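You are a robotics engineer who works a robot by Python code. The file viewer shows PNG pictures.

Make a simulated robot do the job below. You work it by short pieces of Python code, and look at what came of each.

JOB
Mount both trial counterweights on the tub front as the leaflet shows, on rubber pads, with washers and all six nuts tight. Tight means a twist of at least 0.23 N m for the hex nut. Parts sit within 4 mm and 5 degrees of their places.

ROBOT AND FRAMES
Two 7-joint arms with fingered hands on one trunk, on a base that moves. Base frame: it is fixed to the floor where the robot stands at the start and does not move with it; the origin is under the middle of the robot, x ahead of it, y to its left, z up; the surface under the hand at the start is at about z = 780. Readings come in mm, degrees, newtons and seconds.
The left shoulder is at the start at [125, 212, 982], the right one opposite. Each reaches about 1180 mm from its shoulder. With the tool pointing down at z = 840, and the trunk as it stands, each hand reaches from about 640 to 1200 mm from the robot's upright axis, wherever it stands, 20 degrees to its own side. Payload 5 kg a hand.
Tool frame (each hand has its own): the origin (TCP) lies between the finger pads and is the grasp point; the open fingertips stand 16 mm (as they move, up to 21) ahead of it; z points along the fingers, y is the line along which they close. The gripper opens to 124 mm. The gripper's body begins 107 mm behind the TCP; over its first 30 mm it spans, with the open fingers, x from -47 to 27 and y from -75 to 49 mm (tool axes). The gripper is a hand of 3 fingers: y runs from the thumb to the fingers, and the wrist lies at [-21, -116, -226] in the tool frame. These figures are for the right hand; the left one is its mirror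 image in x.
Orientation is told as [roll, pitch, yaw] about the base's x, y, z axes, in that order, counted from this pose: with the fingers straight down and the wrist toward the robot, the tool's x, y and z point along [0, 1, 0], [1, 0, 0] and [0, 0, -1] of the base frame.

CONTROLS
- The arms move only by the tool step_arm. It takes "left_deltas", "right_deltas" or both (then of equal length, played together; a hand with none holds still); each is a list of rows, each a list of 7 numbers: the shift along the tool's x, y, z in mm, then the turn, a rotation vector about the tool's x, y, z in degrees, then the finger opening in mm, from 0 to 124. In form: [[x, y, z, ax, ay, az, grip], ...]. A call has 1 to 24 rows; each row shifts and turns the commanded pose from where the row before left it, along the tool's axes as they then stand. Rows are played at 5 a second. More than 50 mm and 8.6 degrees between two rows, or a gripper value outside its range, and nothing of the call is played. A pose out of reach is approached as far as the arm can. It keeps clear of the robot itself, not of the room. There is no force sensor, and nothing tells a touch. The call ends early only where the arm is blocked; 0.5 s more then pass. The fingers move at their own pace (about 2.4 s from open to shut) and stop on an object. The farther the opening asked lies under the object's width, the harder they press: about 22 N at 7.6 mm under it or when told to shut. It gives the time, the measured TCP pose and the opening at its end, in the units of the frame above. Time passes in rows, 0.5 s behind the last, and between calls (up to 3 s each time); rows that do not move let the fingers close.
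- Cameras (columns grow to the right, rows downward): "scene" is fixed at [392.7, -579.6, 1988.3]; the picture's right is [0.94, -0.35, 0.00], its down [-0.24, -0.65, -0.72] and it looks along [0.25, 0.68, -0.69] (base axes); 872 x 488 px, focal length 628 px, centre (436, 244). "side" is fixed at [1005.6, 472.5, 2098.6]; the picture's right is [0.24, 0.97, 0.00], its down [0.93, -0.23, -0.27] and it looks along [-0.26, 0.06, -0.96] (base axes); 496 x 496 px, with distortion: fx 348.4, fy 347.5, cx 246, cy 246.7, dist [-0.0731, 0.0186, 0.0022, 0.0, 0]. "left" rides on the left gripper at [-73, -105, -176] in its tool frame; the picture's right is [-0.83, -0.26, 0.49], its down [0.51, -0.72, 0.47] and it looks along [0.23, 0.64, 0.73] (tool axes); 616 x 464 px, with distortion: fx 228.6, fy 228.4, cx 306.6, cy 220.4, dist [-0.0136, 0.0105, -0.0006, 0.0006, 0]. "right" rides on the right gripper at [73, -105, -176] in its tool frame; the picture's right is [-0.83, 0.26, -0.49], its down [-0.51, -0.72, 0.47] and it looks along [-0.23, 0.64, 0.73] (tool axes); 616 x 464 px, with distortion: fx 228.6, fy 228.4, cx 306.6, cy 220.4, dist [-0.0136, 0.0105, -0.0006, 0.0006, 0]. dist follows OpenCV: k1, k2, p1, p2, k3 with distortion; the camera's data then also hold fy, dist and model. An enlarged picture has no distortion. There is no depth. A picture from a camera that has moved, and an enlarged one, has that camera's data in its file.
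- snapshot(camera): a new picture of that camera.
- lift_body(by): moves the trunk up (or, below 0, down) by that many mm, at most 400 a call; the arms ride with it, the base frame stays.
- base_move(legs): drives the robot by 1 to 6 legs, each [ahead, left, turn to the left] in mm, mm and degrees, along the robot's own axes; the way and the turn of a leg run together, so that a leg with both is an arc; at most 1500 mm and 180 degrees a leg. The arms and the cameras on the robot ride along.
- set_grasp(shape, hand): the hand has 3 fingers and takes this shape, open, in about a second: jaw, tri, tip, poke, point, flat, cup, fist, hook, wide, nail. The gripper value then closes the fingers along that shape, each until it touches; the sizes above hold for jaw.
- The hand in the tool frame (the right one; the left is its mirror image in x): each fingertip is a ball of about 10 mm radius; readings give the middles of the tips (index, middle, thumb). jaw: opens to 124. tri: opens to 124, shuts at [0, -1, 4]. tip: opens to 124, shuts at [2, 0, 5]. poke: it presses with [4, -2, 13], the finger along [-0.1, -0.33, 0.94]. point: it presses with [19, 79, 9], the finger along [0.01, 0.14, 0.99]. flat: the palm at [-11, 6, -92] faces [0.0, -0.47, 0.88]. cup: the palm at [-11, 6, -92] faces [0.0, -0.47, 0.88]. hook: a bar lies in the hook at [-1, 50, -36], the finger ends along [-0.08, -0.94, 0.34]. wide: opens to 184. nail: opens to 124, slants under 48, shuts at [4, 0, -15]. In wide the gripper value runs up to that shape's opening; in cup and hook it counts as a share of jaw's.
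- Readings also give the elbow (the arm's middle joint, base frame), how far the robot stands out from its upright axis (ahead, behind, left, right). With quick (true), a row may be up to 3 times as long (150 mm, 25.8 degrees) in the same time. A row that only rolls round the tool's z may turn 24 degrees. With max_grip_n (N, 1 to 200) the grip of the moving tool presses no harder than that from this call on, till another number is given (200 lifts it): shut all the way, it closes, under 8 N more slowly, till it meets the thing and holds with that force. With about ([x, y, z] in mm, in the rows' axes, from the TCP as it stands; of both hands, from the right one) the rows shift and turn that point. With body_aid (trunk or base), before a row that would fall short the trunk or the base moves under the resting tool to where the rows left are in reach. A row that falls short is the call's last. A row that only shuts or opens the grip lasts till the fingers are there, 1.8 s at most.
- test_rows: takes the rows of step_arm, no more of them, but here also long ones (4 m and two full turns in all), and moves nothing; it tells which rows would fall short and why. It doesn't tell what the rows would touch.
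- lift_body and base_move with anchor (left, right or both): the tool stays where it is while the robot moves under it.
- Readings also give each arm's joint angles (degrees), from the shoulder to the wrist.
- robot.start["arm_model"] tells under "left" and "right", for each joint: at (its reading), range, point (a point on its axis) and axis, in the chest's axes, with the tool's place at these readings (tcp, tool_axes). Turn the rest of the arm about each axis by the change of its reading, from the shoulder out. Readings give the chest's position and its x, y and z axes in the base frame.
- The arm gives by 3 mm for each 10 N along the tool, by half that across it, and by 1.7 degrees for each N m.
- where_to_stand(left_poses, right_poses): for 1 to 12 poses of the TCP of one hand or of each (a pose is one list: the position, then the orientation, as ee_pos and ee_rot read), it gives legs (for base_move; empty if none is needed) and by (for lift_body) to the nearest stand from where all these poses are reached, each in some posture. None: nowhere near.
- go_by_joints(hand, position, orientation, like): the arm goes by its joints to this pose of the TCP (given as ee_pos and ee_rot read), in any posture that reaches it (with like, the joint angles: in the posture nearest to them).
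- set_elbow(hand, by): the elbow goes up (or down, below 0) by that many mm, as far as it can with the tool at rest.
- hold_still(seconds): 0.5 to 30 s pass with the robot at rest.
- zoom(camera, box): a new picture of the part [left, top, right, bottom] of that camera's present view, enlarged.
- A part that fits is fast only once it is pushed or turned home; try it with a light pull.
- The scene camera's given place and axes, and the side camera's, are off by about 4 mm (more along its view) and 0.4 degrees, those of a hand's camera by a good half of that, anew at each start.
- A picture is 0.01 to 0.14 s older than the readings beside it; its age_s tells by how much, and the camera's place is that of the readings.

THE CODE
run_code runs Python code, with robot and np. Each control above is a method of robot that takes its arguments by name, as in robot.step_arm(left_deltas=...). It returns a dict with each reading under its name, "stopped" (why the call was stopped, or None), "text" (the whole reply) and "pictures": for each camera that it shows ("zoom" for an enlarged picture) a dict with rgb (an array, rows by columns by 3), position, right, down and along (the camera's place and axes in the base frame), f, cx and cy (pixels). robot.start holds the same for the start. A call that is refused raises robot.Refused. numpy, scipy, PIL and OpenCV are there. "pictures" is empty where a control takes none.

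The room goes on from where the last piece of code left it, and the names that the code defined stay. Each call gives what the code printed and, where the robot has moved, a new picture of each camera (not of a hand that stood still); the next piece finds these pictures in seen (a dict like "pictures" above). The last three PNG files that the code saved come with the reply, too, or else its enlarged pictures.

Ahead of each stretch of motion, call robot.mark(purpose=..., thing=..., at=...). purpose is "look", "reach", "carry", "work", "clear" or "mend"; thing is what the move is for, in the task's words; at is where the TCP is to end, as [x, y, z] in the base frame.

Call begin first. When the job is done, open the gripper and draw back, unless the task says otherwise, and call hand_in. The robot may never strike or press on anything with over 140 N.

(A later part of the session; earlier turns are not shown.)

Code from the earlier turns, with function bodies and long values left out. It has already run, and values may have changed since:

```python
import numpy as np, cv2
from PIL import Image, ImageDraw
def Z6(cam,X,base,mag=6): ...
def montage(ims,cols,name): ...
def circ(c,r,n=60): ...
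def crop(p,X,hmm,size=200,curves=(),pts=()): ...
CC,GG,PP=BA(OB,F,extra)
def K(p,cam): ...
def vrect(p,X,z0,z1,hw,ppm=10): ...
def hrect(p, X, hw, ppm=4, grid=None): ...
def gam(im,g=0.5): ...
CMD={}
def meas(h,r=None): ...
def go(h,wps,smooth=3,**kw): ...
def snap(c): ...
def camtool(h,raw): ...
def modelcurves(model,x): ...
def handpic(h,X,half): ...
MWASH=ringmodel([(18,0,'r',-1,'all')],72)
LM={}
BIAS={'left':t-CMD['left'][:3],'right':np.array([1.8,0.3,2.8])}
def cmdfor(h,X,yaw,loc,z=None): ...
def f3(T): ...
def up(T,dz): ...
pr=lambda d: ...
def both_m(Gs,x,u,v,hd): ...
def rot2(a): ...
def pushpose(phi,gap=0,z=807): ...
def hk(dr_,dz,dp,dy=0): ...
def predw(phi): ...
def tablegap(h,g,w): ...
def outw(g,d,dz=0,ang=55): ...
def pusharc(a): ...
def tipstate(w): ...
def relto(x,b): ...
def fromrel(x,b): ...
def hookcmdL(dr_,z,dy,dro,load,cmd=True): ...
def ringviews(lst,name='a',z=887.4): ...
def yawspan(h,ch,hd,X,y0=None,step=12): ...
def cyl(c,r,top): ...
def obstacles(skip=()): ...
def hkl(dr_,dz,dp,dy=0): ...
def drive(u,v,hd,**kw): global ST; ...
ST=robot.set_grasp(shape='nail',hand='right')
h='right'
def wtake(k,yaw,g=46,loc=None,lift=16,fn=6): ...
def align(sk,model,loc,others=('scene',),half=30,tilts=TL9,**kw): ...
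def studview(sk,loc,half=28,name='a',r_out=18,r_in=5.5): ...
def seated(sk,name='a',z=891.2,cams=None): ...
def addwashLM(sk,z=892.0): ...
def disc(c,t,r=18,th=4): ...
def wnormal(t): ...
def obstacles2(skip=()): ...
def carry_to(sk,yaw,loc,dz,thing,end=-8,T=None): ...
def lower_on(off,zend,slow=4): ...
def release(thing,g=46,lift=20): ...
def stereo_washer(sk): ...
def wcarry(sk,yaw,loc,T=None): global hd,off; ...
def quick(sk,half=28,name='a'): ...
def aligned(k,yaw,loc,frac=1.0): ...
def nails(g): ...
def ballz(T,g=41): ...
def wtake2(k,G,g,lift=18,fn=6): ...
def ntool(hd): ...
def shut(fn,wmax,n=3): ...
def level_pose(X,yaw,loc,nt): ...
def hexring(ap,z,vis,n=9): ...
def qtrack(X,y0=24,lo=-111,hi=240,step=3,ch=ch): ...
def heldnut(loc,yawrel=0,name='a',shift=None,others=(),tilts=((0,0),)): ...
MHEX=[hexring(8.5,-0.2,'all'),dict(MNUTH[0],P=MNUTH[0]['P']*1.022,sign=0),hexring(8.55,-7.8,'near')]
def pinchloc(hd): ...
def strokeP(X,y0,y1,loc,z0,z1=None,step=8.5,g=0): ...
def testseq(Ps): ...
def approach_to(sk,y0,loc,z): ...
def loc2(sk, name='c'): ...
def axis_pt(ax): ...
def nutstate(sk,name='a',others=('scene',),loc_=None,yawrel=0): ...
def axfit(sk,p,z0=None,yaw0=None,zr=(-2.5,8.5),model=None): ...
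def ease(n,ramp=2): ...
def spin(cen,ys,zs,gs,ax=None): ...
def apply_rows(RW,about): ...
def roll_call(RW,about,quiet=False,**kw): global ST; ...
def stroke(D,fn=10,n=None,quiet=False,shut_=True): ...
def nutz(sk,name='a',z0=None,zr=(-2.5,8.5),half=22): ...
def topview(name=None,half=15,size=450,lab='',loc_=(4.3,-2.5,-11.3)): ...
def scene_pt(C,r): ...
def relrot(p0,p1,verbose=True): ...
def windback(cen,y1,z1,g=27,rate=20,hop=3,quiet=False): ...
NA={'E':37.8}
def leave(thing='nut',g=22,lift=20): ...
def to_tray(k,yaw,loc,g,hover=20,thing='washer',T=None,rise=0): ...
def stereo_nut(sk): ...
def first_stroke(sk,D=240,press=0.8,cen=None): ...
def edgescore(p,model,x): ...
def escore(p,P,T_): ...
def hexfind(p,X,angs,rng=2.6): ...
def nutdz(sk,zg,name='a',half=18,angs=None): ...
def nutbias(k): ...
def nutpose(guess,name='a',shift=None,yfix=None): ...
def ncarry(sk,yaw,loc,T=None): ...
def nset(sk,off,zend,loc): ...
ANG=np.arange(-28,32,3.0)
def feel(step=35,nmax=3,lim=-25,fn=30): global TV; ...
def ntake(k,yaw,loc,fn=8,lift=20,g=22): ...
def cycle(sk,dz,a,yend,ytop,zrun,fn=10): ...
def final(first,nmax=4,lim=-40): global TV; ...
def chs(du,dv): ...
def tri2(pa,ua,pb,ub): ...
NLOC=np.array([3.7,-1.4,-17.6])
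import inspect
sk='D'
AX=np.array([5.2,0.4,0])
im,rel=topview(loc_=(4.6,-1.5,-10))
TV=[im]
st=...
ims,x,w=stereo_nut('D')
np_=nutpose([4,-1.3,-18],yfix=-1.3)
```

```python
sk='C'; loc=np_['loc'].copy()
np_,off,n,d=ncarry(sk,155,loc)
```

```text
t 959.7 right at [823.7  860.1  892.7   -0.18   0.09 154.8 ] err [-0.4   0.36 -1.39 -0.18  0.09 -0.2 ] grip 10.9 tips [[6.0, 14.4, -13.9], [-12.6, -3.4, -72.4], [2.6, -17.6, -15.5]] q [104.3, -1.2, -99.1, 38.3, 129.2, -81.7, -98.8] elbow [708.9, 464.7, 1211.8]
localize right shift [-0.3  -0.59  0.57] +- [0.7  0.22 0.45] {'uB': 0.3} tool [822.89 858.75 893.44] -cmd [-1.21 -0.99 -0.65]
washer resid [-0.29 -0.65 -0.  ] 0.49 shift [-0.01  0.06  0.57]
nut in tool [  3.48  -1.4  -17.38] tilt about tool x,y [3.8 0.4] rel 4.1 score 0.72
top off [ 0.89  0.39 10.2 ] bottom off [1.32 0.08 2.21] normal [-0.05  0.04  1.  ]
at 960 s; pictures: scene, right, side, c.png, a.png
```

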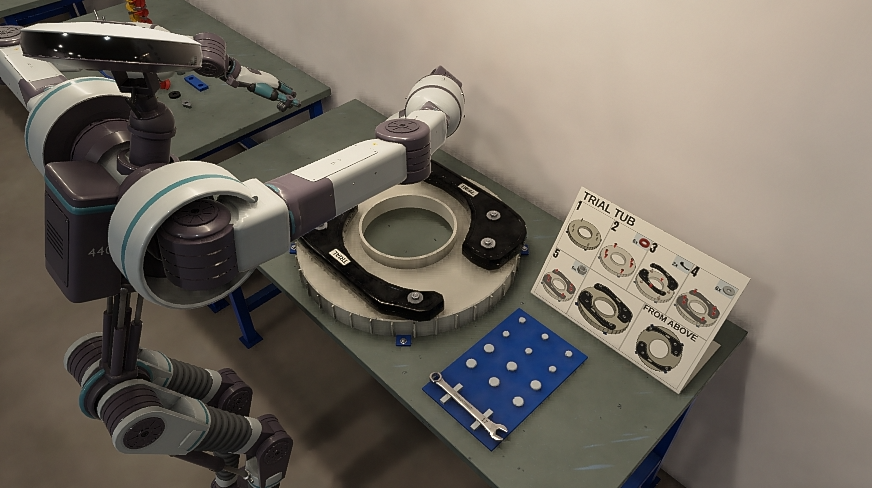

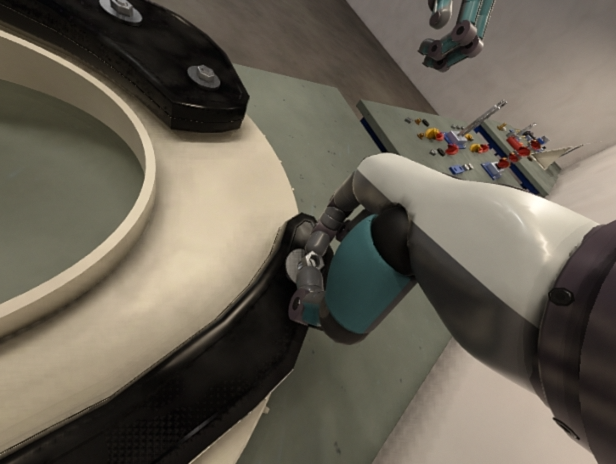

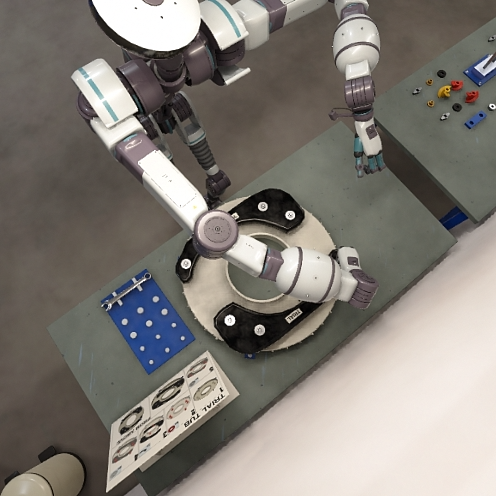

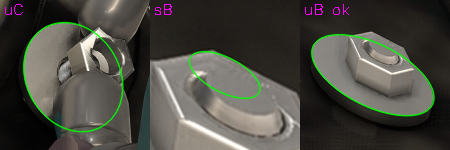

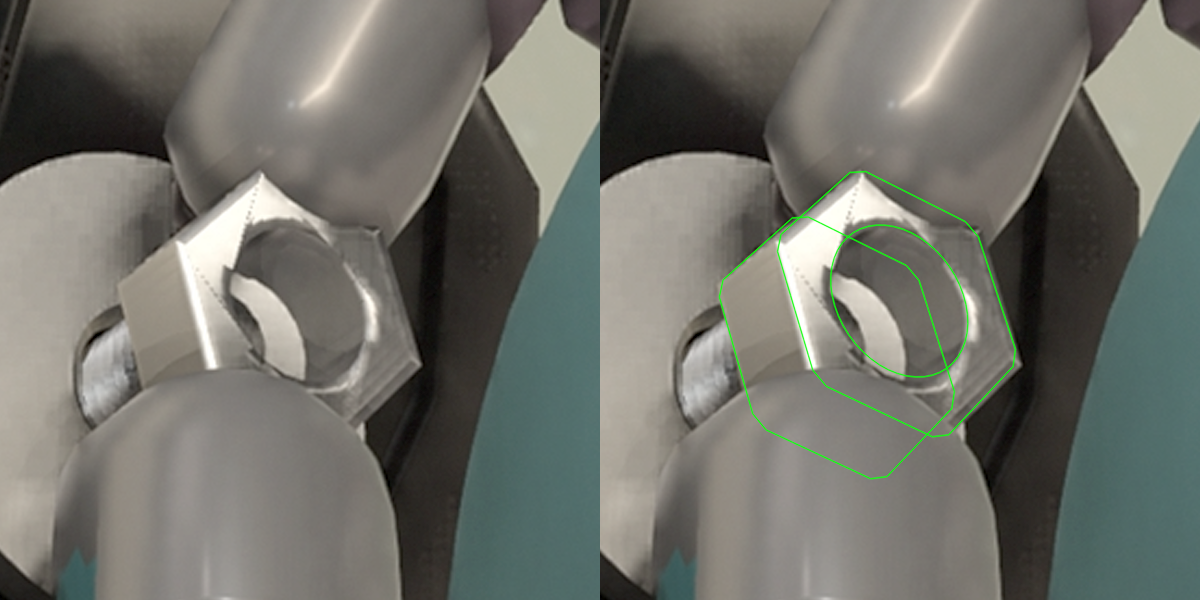

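```python
np_,o=nset(sk,np.array([1.0,0.3,10.5]),5.5,np_['loc'])
print(CMD[h])
```

```text
t 960.7 right at [821.6  857.5  888.6   -0.14   0.18 154.8 ] err [-1.5  -1.94 -0.49 -0.14  0.18 -0.2 ] grip 11.0 tips [[6.0, 14.4, -13.9], [-12.6, -3.4, -72.4], [2.6, -17.6, -15.5]] q [104.0, -0.8, -99.0, 39.0, 128.9, -81.3, -98.6] elbow [712.7, 459.5, 1209.6]
localize right shift [0. 0. 0.] +- [0.8 0.8 0.8] {} tool [821.92 858.14 888.51] -cmd [-1.19 -1.29 -0.58]
washer resid [ 1.24 -0.61 -0.  ] 0.38 shift [-1.24  0.61  0.  ]
nut in tool [  3.13  -1.4  -17.14] tilt about tool x,y [ 2.4 -0.5] rel 5.2 score 0.76
top off [-1.49  0.01  5.01] bottom off [-1.17 -0.08 -2.98] normal [-0.04  0.01  1.  ] bias [-2.43 -0.68 -0.58]
[823.1  859.44 889.09   0.     0.   155.     0.  ]
at 961 s; pictures: scene, right, side, a.png
```

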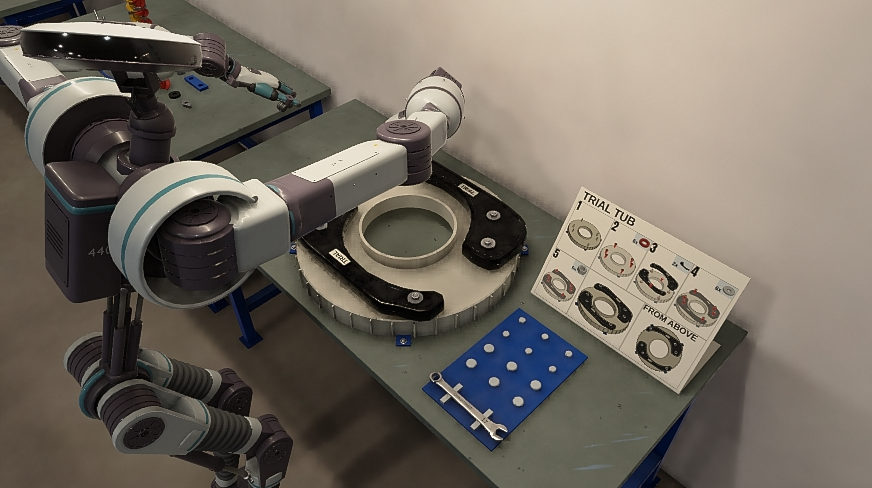

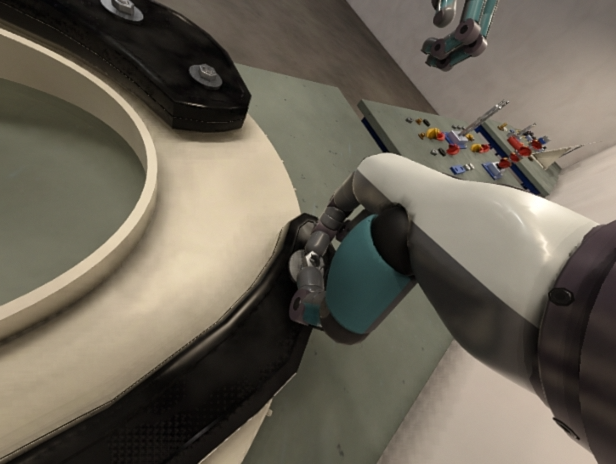

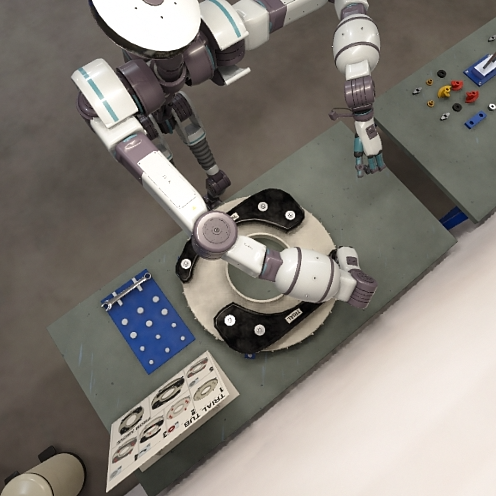

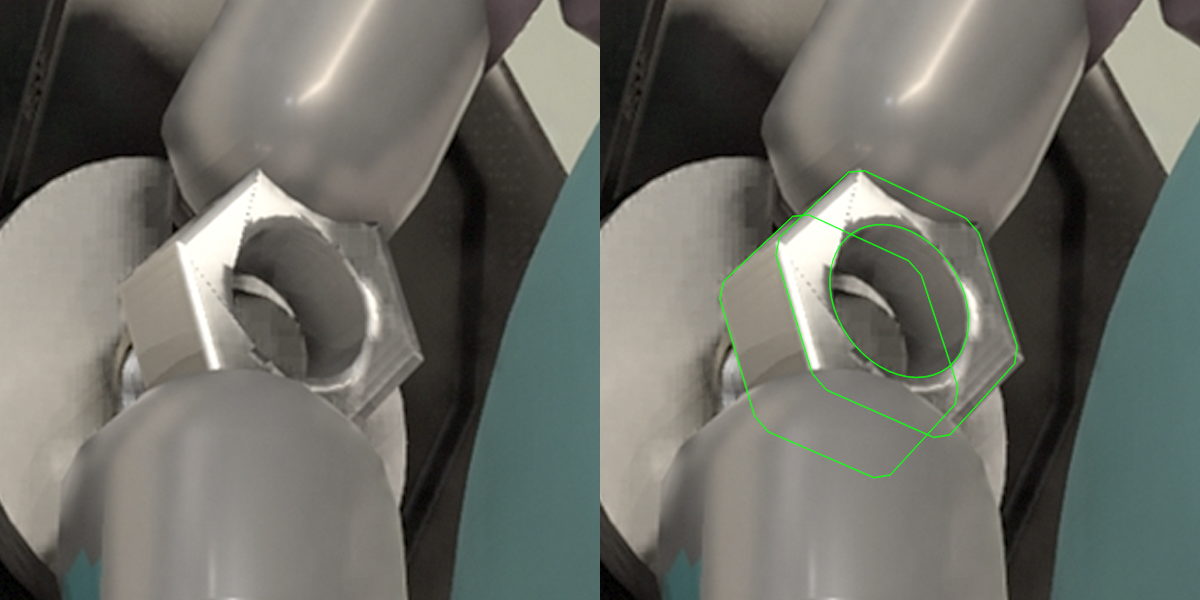

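```python
raw=snap(h); tc,Rc=camtool(h,raw); X=tc+Rc@np_['loc']; p,_=handpic(h,X,18); n=Rc@np_['n']
cv=[circ(X-8*n-[0,0,dz_-8],3.9) for dz_ in(5,7,9)]+[circ(X-8*n,5.0)]
montage([gam(crop(p,X,14,700)[0],0.7),gam(crop(p,X,14,700,cv)[0],0.7)],2,'a')
bs={c:K(snap(c),c) for c in('scene','side')}
ims=[gam(crop(K(Z6(c,PP['sC'],bs[c],6),c),PP['sC'],35,600,modelcurves(MHEX,np.r_[PP['sC']+[0,0,5],0,0,39]))[0],0.7) for c in bs]; montage(ims,2,'b')
```

```text
at 961 s; pictures: a.png, b.png
```

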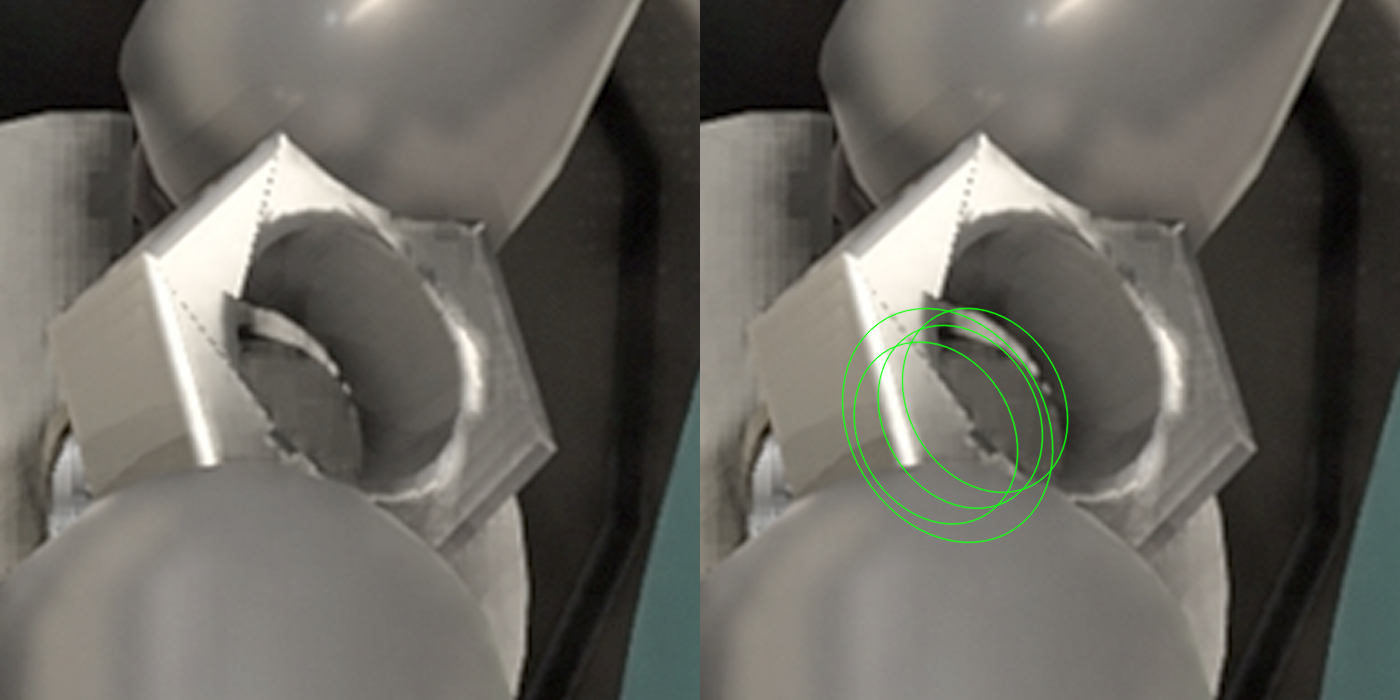

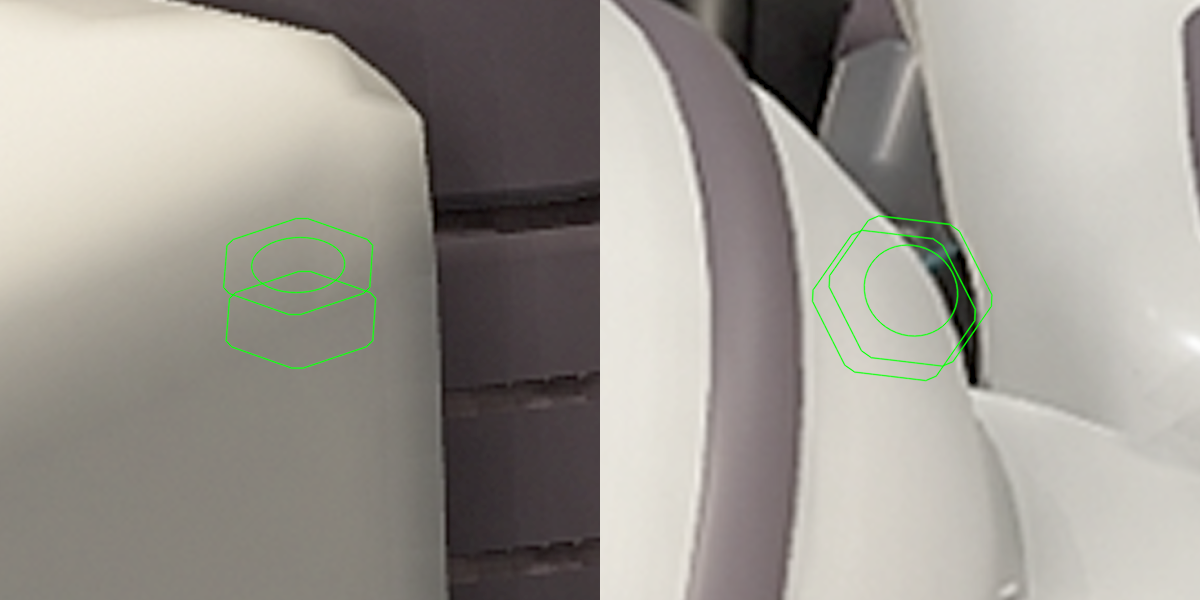

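```python
T=CMD[h][:6].copy(); T[:3]+=[1.0,-0.1,-1.3]
go(h,[(T,0,1)],smooth=1)
CEN=first_stroke(sk,press=1.2)
im,rel=topview(name='b',loc_=(4.3,-1.5,-15))
print(CMD[h],ST['text'][-600:])
```

```text
t 961.5 right at [823.6  856.8  887.7   -0.18   0.09 154.8 ] err [-0.5  -2.54 -0.09 -0.18  0.09 -0.2 ] grip 11.0 tips [[6.1, 14.8, -14.0], [-12.6, -3.4, -72.4], [2.4, -17.3, -17.5]] q [103.9, -1.0, -98.9, 38.5, 128.8, -81.4, -98.9] elbow [709.3, 459.3, 1208.2]
axis now - nominal [-0.48 -0.94]
t 968.5 right at [817.   854.1  886.8    0.2    0.02 -85.  ] err [ 0.19 -1.58  0.61  0.2   0.02  0.  ] grip 10.6 tips [[5.9, 13.9, -15.0], [-12.6, -3.4, -72.4], [3.0, -18.0, -16.3]] q [100.7, -15.3, -93.3, 35.6, 70.0, -115.1, 157.8] elbow [635.9, 556.2, 1189.9]
hand yaw -85.01 lag -0.01 nut rel 9.0 nut 44.0
[816.81 855.68 886.19   0.     0.   -85.     0.  ] , 854.1, 886.8]
right_ee_rot: [0.0, 0.2, -85.0]
right_grip_width: 10.6
right_shape: nail
right_fingertips: [[5.9, 13.9, -15.0], [-12.6, -3.4, -72.4], [3.0, -18.0, -16.3]]
right_joint angles: [100.7, -15.3, -93.3, 35.6, 70.0, -115.1, 157.8]
right_elbow: [635.9, 556.2, 1189.9]
right joints allow a turn about the tool's z of: [10.0, -260.0]
trunk travel left (down, up): [-477.0, 87.0]
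robot x, y, heading: [151.3, 410.2, 22.8]
stands out: [908.0, 260.0, 773.0, 292.0]
chest position: [193.3, 424.2, 1293.5]
chest axes: [[0.8496, 0.3585, -0.3869], [-0.3889, 0.9213, -0.0003], [0.3563, 0.1508, 0.9221]]
at 968 s; pictures: scene, right, side, b.png
```

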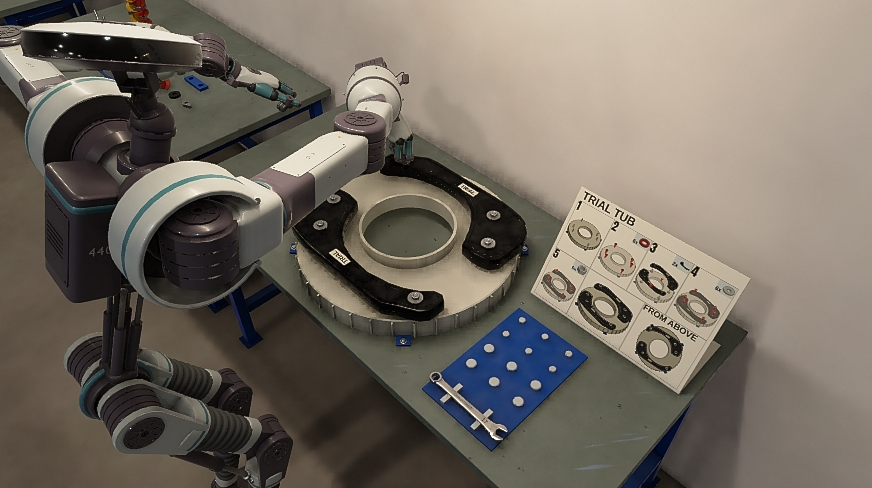

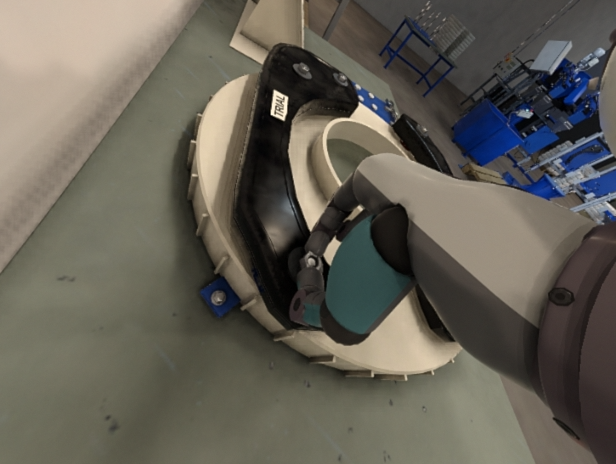

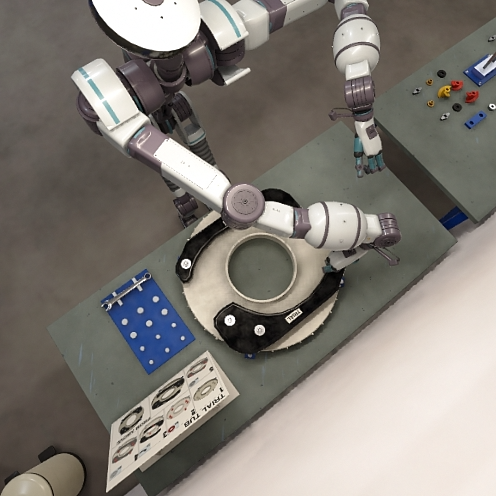

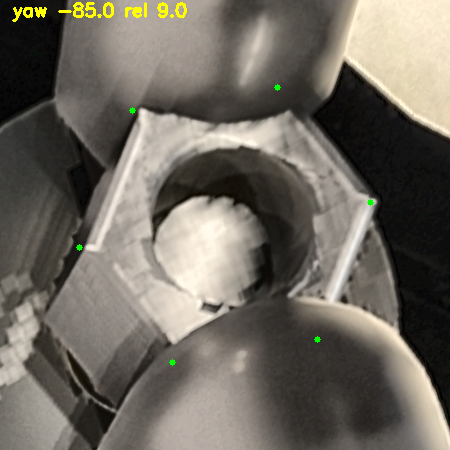

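```python
ZRUN=887.0
windback(CEN,160,ZRUN)
dz,a,ims=nutdz(sk,3.5,angs=ANG,name=None); IM=[ims[1]]
print(CMD[h],meas(h))
for i in range(2):
    assert abs(meas(h)[5]-CMD[h][5])<1.5
    dz,a,im=cycle(sk,dz,a,max(CMD[h][5]-240,-84),172,ZRUN); IM.append(im); print(CMD[h][5],meas(h)[5])
montage(IM,3,'a')
```

```text
t 973.4 right at [825.4  859.6  886.5    0.61   0.21 160.3 ] err [ 1.22 -0.88 -0.5   0.61  0.21  0.3 ] grip 28.2 tips [[5.1, 23.9, -15.4], [-13.3, -4.4, -57.2], [2.8, -24.6, -16.1]] q [99.4, -3.5, -84.6, 33.4, 114.3, -89.6, -103.1] elbow [693.5, 477.9, 1180.4]
nut dz 3.25 (0.98) angle 45.3 rel 5.0 (0.74) loc [  4.7  -0.8 -17.7]
[824.18 860.48 887.     0.     0.   160.    27.  ] [825.4  859.6  886.5    0.61   0.21 160.3 ]
hand yaw -80.22 lag -0.22 nut rel 8.0 nut 47.8
nut dz 2.15 (0.97) angle 47.2 rel 2.0 (0.78) loc [  4.1  -0.5 -15.9]
  stroke 240 err [-1.  -0.4  1. ] t 984.7
165.00000000000009 165.1997381999476
hand yaw -75.30 lag -0.30 nut rel 10.5 nut 55.2
nut dz 0.00 (0.99) angle 56.8 rel 4.0 (0.62) loc [  3.6   1.2 -13.6]
  stroke 240 err [-1.1 -1.5  0.1] t 995.4
112.50000000000009 112.80026180005237
at 995 s; pictures: scene, right, side, a.png
```

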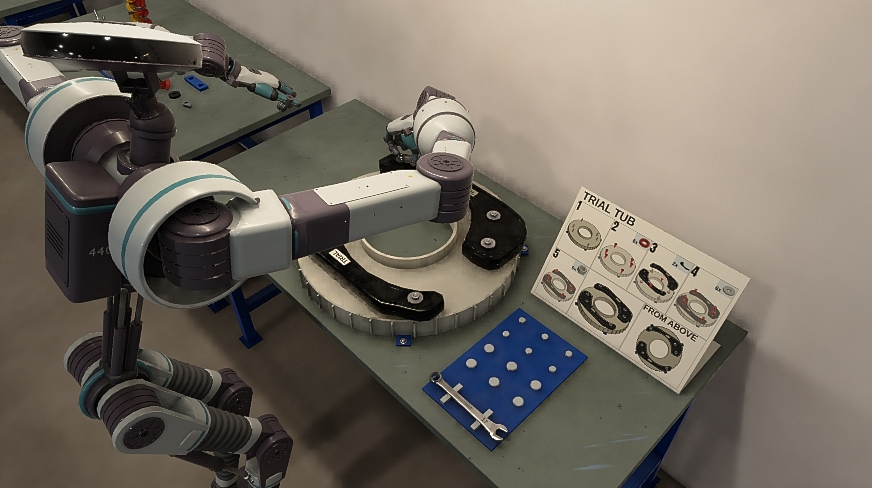

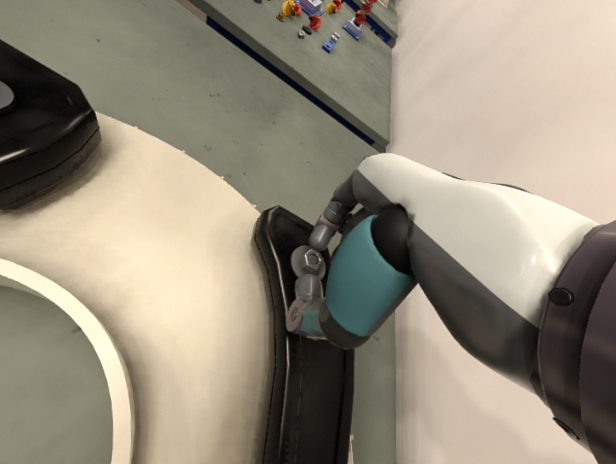

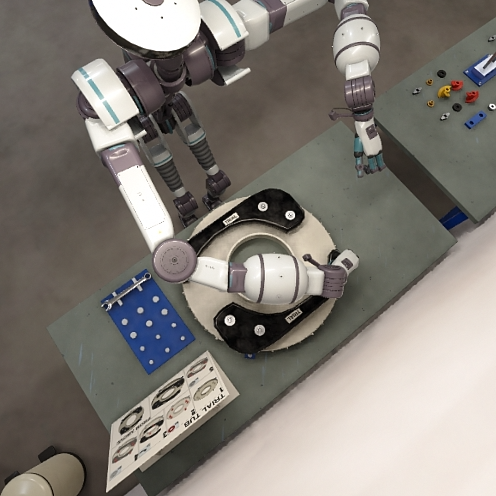

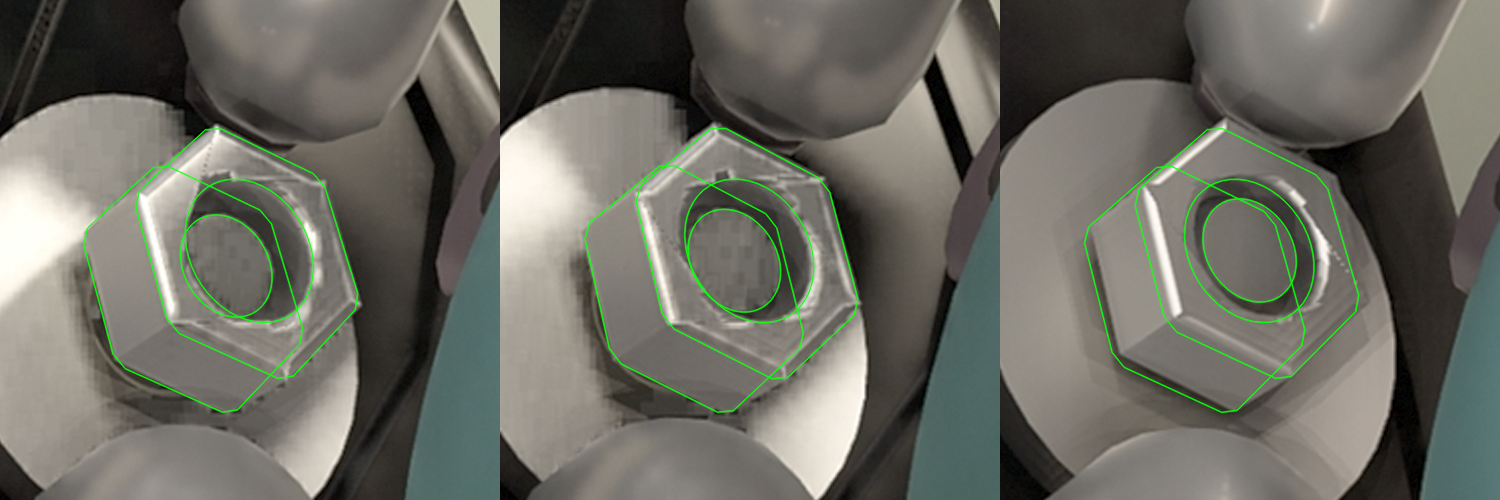

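```python
dz=1.2; IM=[]
for i,(ye,yt) in enumerate(((-84,172),(-80,174),(-60,125))):
    assert abs(meas(h)[5]-CMD[h][5])<1.5
    dz,a,im=cycle(sk,dz,a,max(CMD[h][5]-240,ye),yt,ZRUN); IM.append(im); print(CMD[h][5],meas(h)[5])
    if dz<-1.3: break
montage(IM,3,'a')
```

```text
hand yaw -83.89 lag 0.11 nut rel 8.5 nut 44.6
nut dz 0.18 (1.00) angle 44.3 rel 2.5 (0.84) loc [  2.7   0.2 -13.2]
  stroke 197 err [-1.2 -1.3  2.2] t 1006.4
161.50000000000003 161.8
hand yaw -78.51 lag -0.01 nut rel 7.0 nut 48.5
nut dz -0.80 (0.97) angle 45.7 rel 0.0 (0.87) loc [  3.5  -0.5 -11.9]
  stroke 240 err [-2.1 -1.2  2.9] t 1018.0
165.50000000000003 165.69947639949652
hand yaw -59.65 lag 0.35 nut rel 11.5 nut 11.9
nut dz -1.75 (0.71) angle 14.8 rel 6.0 (0.82) loc [  5.6   0.5 -11.5]
  stroke 226 err [-2.2 -1.8  2.1] t 1027.6
68.50000000000003 68.79982546685328
at 1028 s; pictures: scene, right, side, a.png
```

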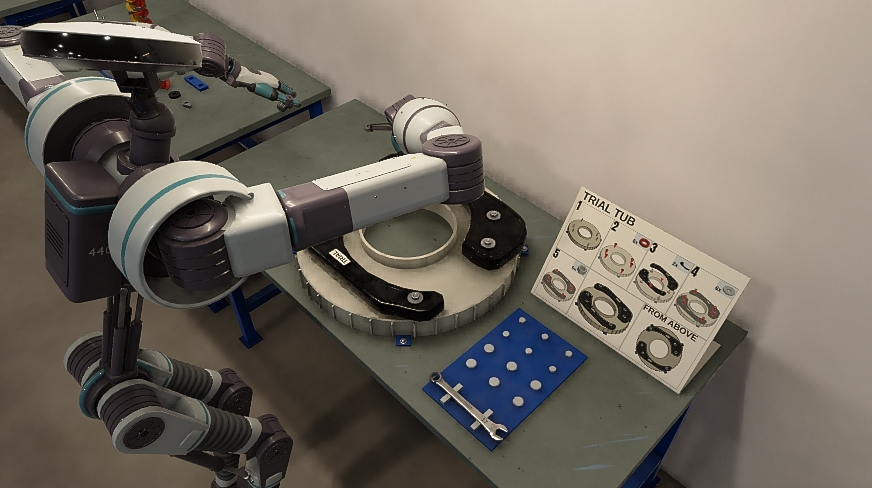

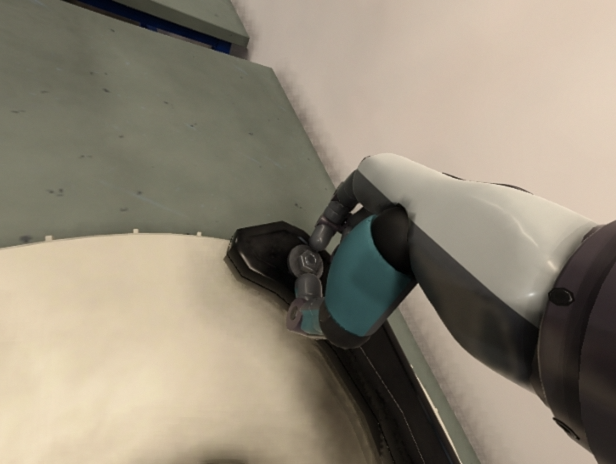

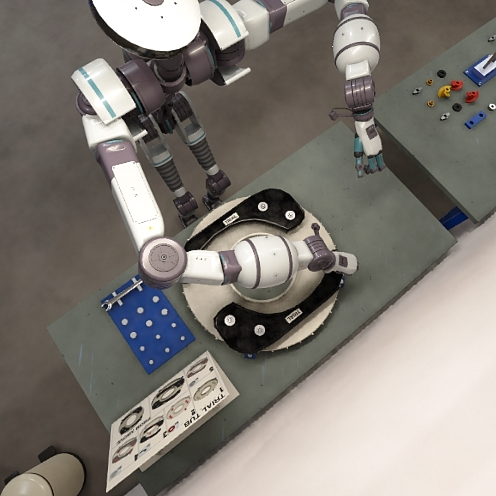

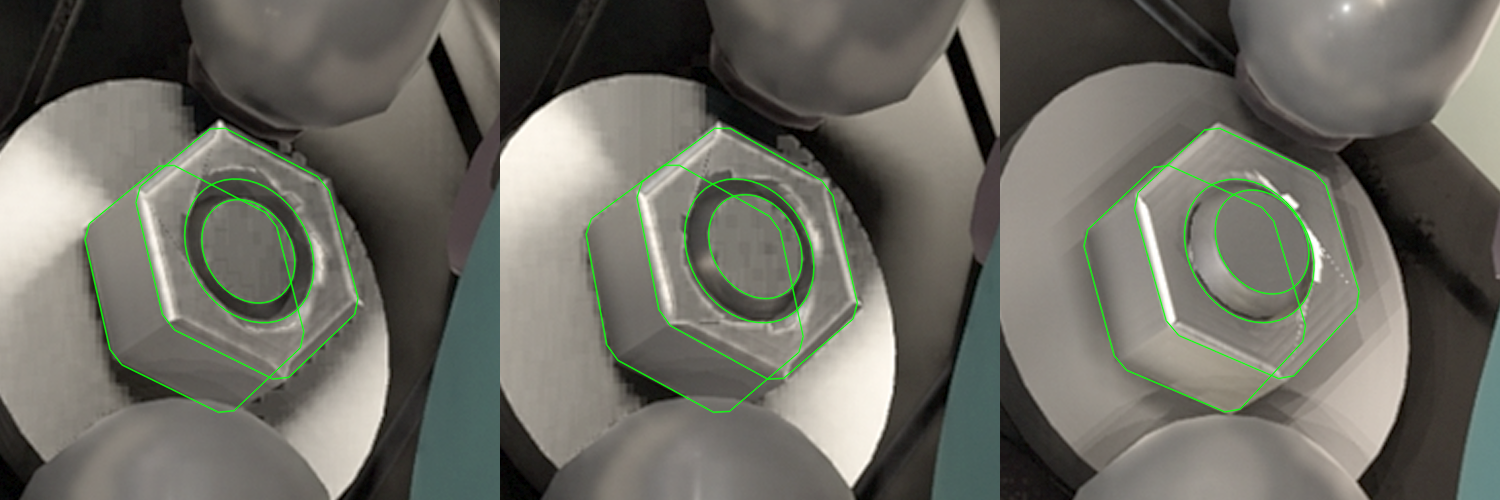

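```python
st=final(35,nmax=3,lim=-70)
```

```text
t 1031.3 right at [824.7  849.2  890.     0.47   0.2   34.1 ] err [ 0.14 -1.98  3.    0.47  0.2   0.6 ] grip 11.2 tips [[5.7, 17.0, -13.6], [-13.0, -3.5, -71.3], [1.4, -14.3, -17.4]] q [108.1, 14.4, -104.7, 87.5, 48.1, -60.9, 78.3] elbow [755.8, 343.1, 1235.1]
hand yaw 34.04 lag 0.54 nut rel 10.0 nut 44.0
t 1032.7 right at [819.6  849.3  888.8    0.4    0.09  -0.8 ] err [-1.89 -1.25  1.8   0.4   0.09  0.7 ] grip 11.1 tips [[5.7, 17.0, -13.6], [-13.0, -3.5, -71.3], [1.3, -14.5, -16.9]] q [106.0, 7.0, -102.3, 82.0, 48.6, -84.6, 106.4] elbow [736.5, 401.0, 1223.9]
hand yaw -0.80 lag 0.70 nut rel 17.5 nut 16.7
stalled True
at 1033 s; pictures: scene, right, side, a.png
```

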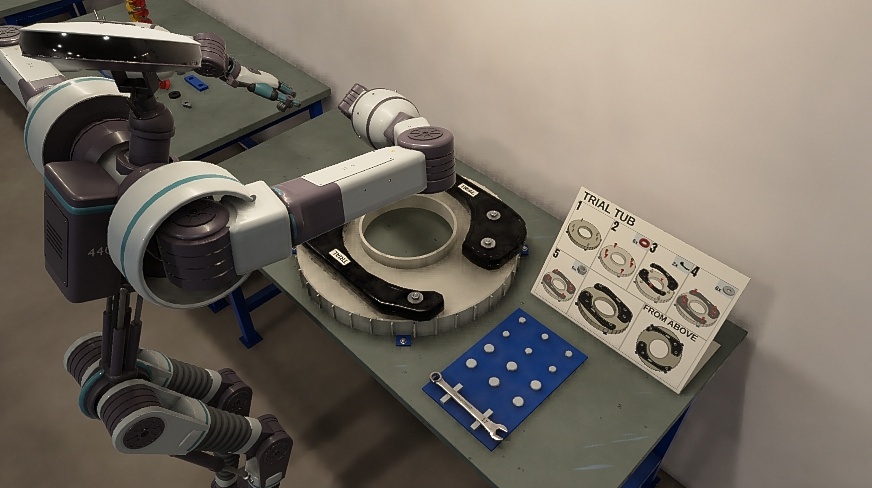

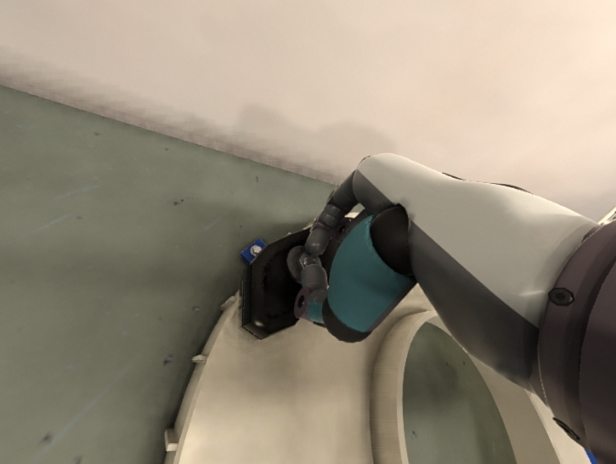

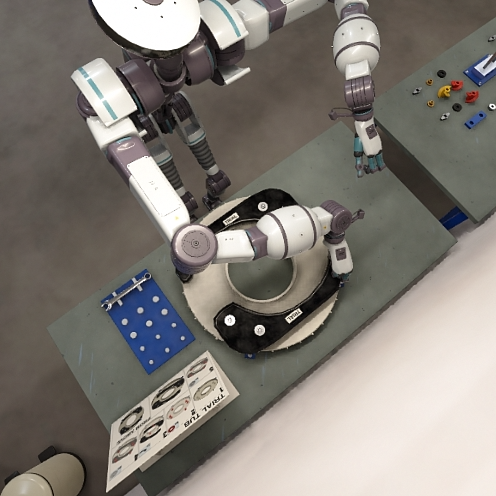

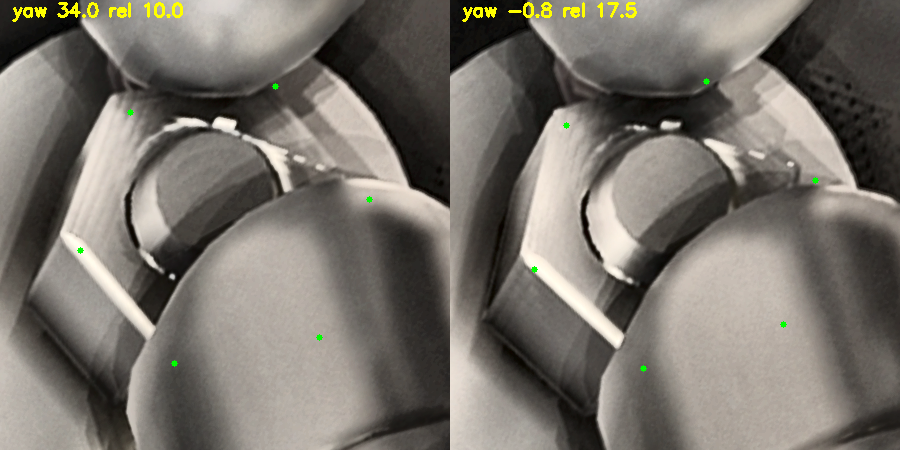

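```python
robot.mark(purpose='clear',thing='nut',at=f3(CMD[h][:6]))
roll_call([[0,0,0,0,0,0,27]],AX,quiet=True)
dz,a,ims=nutdz(sk,-1.9,angs=ANG,name='c')
LM.pop('uC',None)
bs={c:K(snap(c),c) for c in('scene','side')}
Wm=np.array([708,84,798.])
PW={c:K(Z6(c,Wm,bs[c],5),c) for c in bs}
Image.fromarray(cv2.resize(PW['scene']['rgb'],None,fx=1.7,fy=1.7,interpolation=cv2.INTER_CUBIC)).save('a.png')
Image.fromarray(cv2.resize(PW['side']['rgb'],None,fx=2,fy=2,interpolation=cv2.INTER_CUBIC)).save('b.png')
print({c:PW[c]['rgb'].shape for c in PW})
```

```text
nut dz -1.75 (0.58) angle 18.5 rel 19.5 (0.83) loc [  6.2  -1.  -12.4]
{'scene': (488, 872, 3), 'side': (496, 496, 3)}
at 1034 s; pictures: scene, right, side, c.png, a.png, b.png
```

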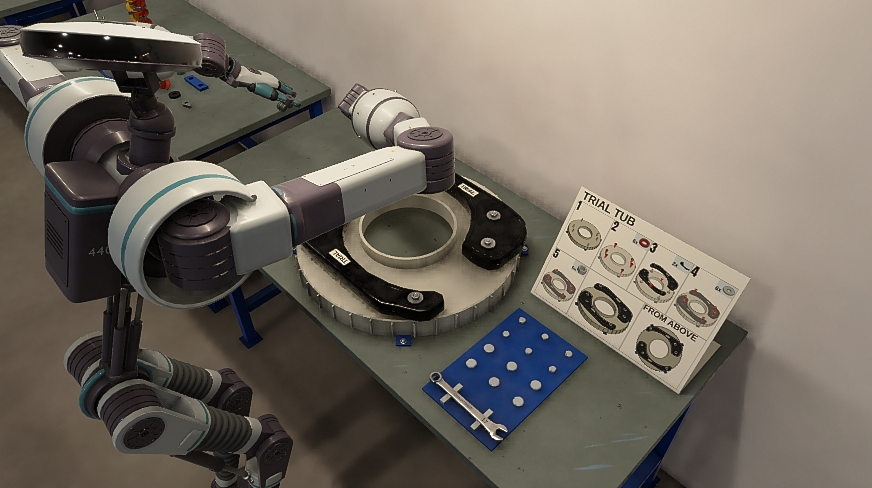

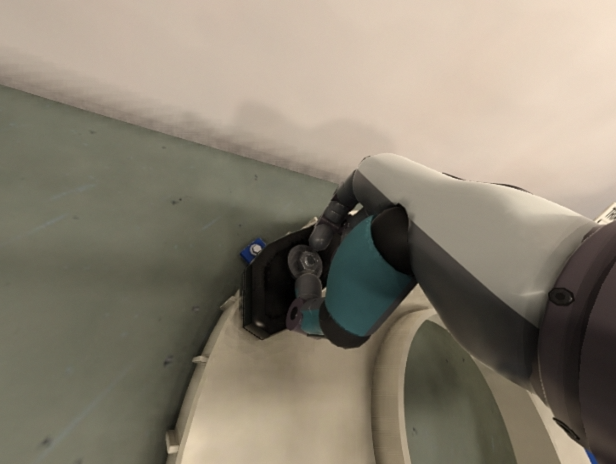

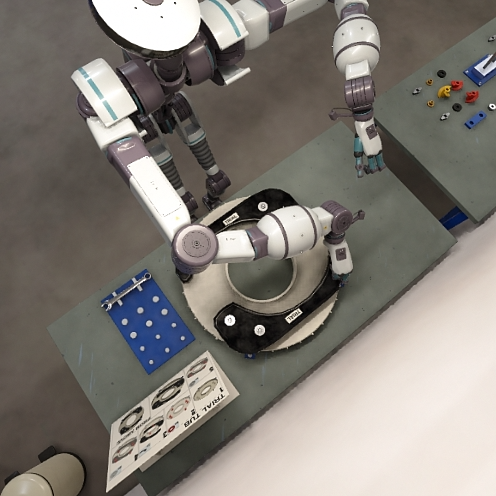

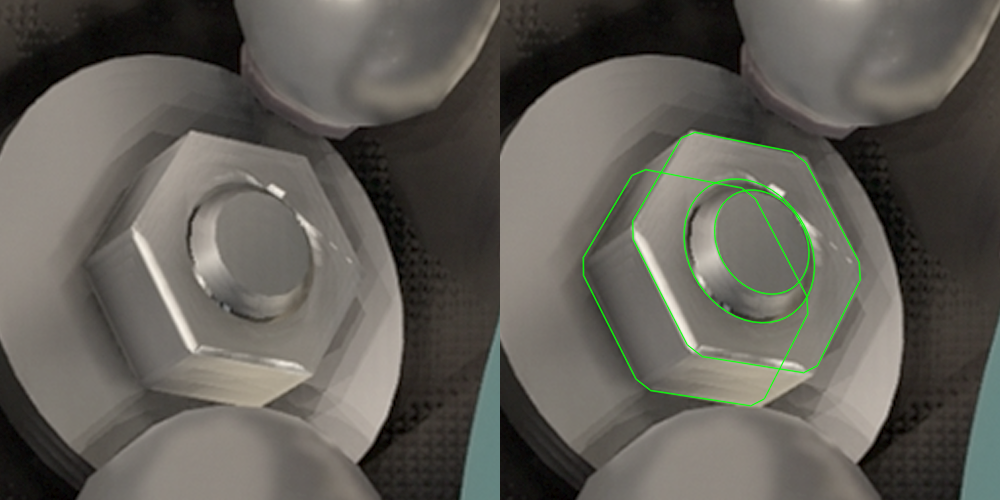

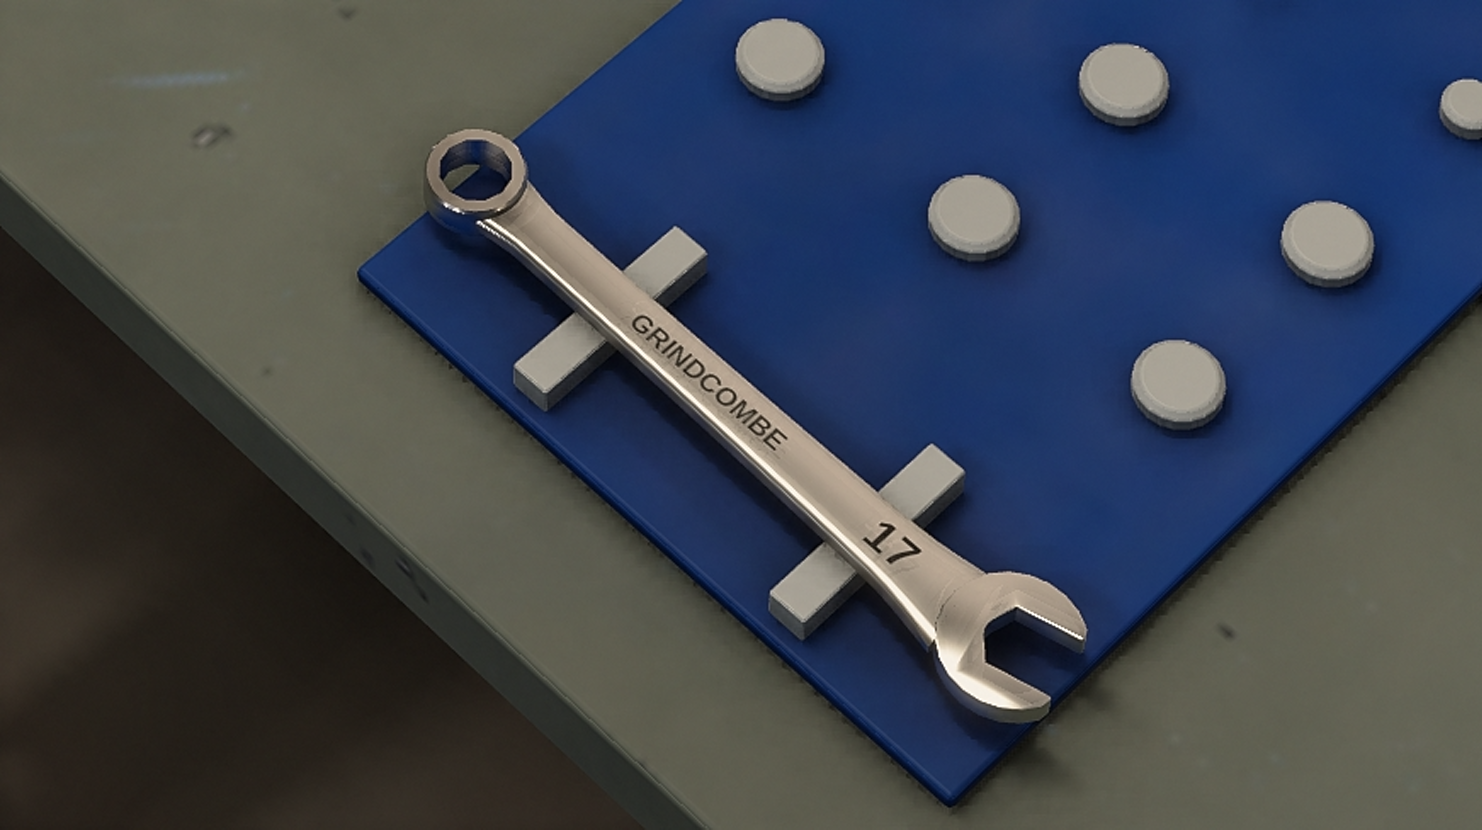

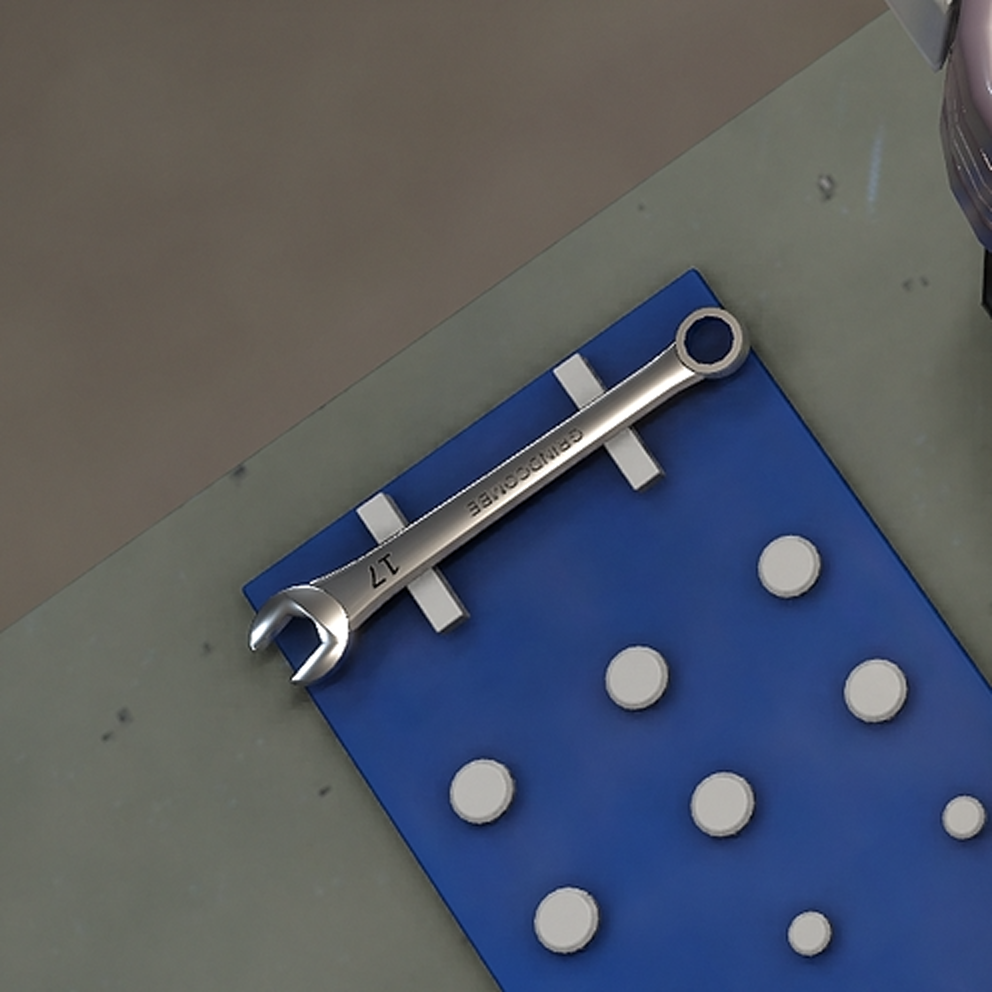

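```python
NA['C']=18.5
ps,pd=PW['scene'],PW['side']
pairs={'ring':((477,170),(709,341)),'tipA':((1086,643),(293,683)),'tipB':((1050,698),(251,649)),'thrA':((1015,608),(331,641)),'thrB':((985,661),(286,619)),
'r1a':((676,227),(640,489)),'r1b':((707,253),(659,476))[::1],'r1c':((514,367),(577,355)),'r1d':((546,393),(553,368)),'r2a':((932,444),(463,617)),'r2b':((964,473),(439,632)),'r2c':((770,593),(384,493)),'r2d':((803,623),(357,508))}
pairs['r1a'],pairs['r1b']=((676,227),(659,476)),((707,253),(636,489))
WF={}
for k,(a,b) in pairs.items():
    X,e=tri2(ps,np.array(a)/1.7,pd,np.array(b)/2); WF[k]=X; print(k,X.round(1),round(e,2))
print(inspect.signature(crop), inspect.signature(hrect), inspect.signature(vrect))
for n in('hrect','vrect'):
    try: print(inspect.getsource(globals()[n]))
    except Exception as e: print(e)
ims=[]
for X in(WF['ring'],(WF['thrA']+WF['tipB'])/2):
    for c in bs: ims.append(gam(crop(K(Z6(c,X,bs[c],6),c),X,32,600)[0],0.8))
montage(ims,2,'a')
```

```text
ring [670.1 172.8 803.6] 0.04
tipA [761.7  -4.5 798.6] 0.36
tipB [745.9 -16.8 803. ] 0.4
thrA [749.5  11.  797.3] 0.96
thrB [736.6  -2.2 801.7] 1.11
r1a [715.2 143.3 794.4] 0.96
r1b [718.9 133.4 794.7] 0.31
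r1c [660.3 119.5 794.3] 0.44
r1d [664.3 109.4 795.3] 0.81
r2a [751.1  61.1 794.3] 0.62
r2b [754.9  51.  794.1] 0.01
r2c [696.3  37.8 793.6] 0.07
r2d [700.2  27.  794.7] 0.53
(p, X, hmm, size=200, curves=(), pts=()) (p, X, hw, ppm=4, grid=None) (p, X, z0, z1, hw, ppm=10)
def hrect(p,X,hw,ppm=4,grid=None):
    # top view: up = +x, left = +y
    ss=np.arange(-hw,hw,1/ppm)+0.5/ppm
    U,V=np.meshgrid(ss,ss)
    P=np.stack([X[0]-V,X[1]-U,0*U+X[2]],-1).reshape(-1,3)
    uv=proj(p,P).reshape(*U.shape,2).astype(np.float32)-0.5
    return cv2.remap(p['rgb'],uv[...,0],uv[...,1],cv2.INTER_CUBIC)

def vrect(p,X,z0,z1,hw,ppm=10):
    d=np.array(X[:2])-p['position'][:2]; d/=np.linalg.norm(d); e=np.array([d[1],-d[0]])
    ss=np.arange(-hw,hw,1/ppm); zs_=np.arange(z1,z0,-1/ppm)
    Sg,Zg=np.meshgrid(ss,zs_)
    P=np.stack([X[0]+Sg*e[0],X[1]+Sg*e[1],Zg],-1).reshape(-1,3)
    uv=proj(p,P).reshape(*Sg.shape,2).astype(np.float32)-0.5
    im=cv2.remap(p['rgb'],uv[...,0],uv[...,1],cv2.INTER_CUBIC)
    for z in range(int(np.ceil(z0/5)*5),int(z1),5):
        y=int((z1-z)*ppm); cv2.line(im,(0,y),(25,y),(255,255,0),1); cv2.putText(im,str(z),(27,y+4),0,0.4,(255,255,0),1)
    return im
at 1034 s; pictures: a.png
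```

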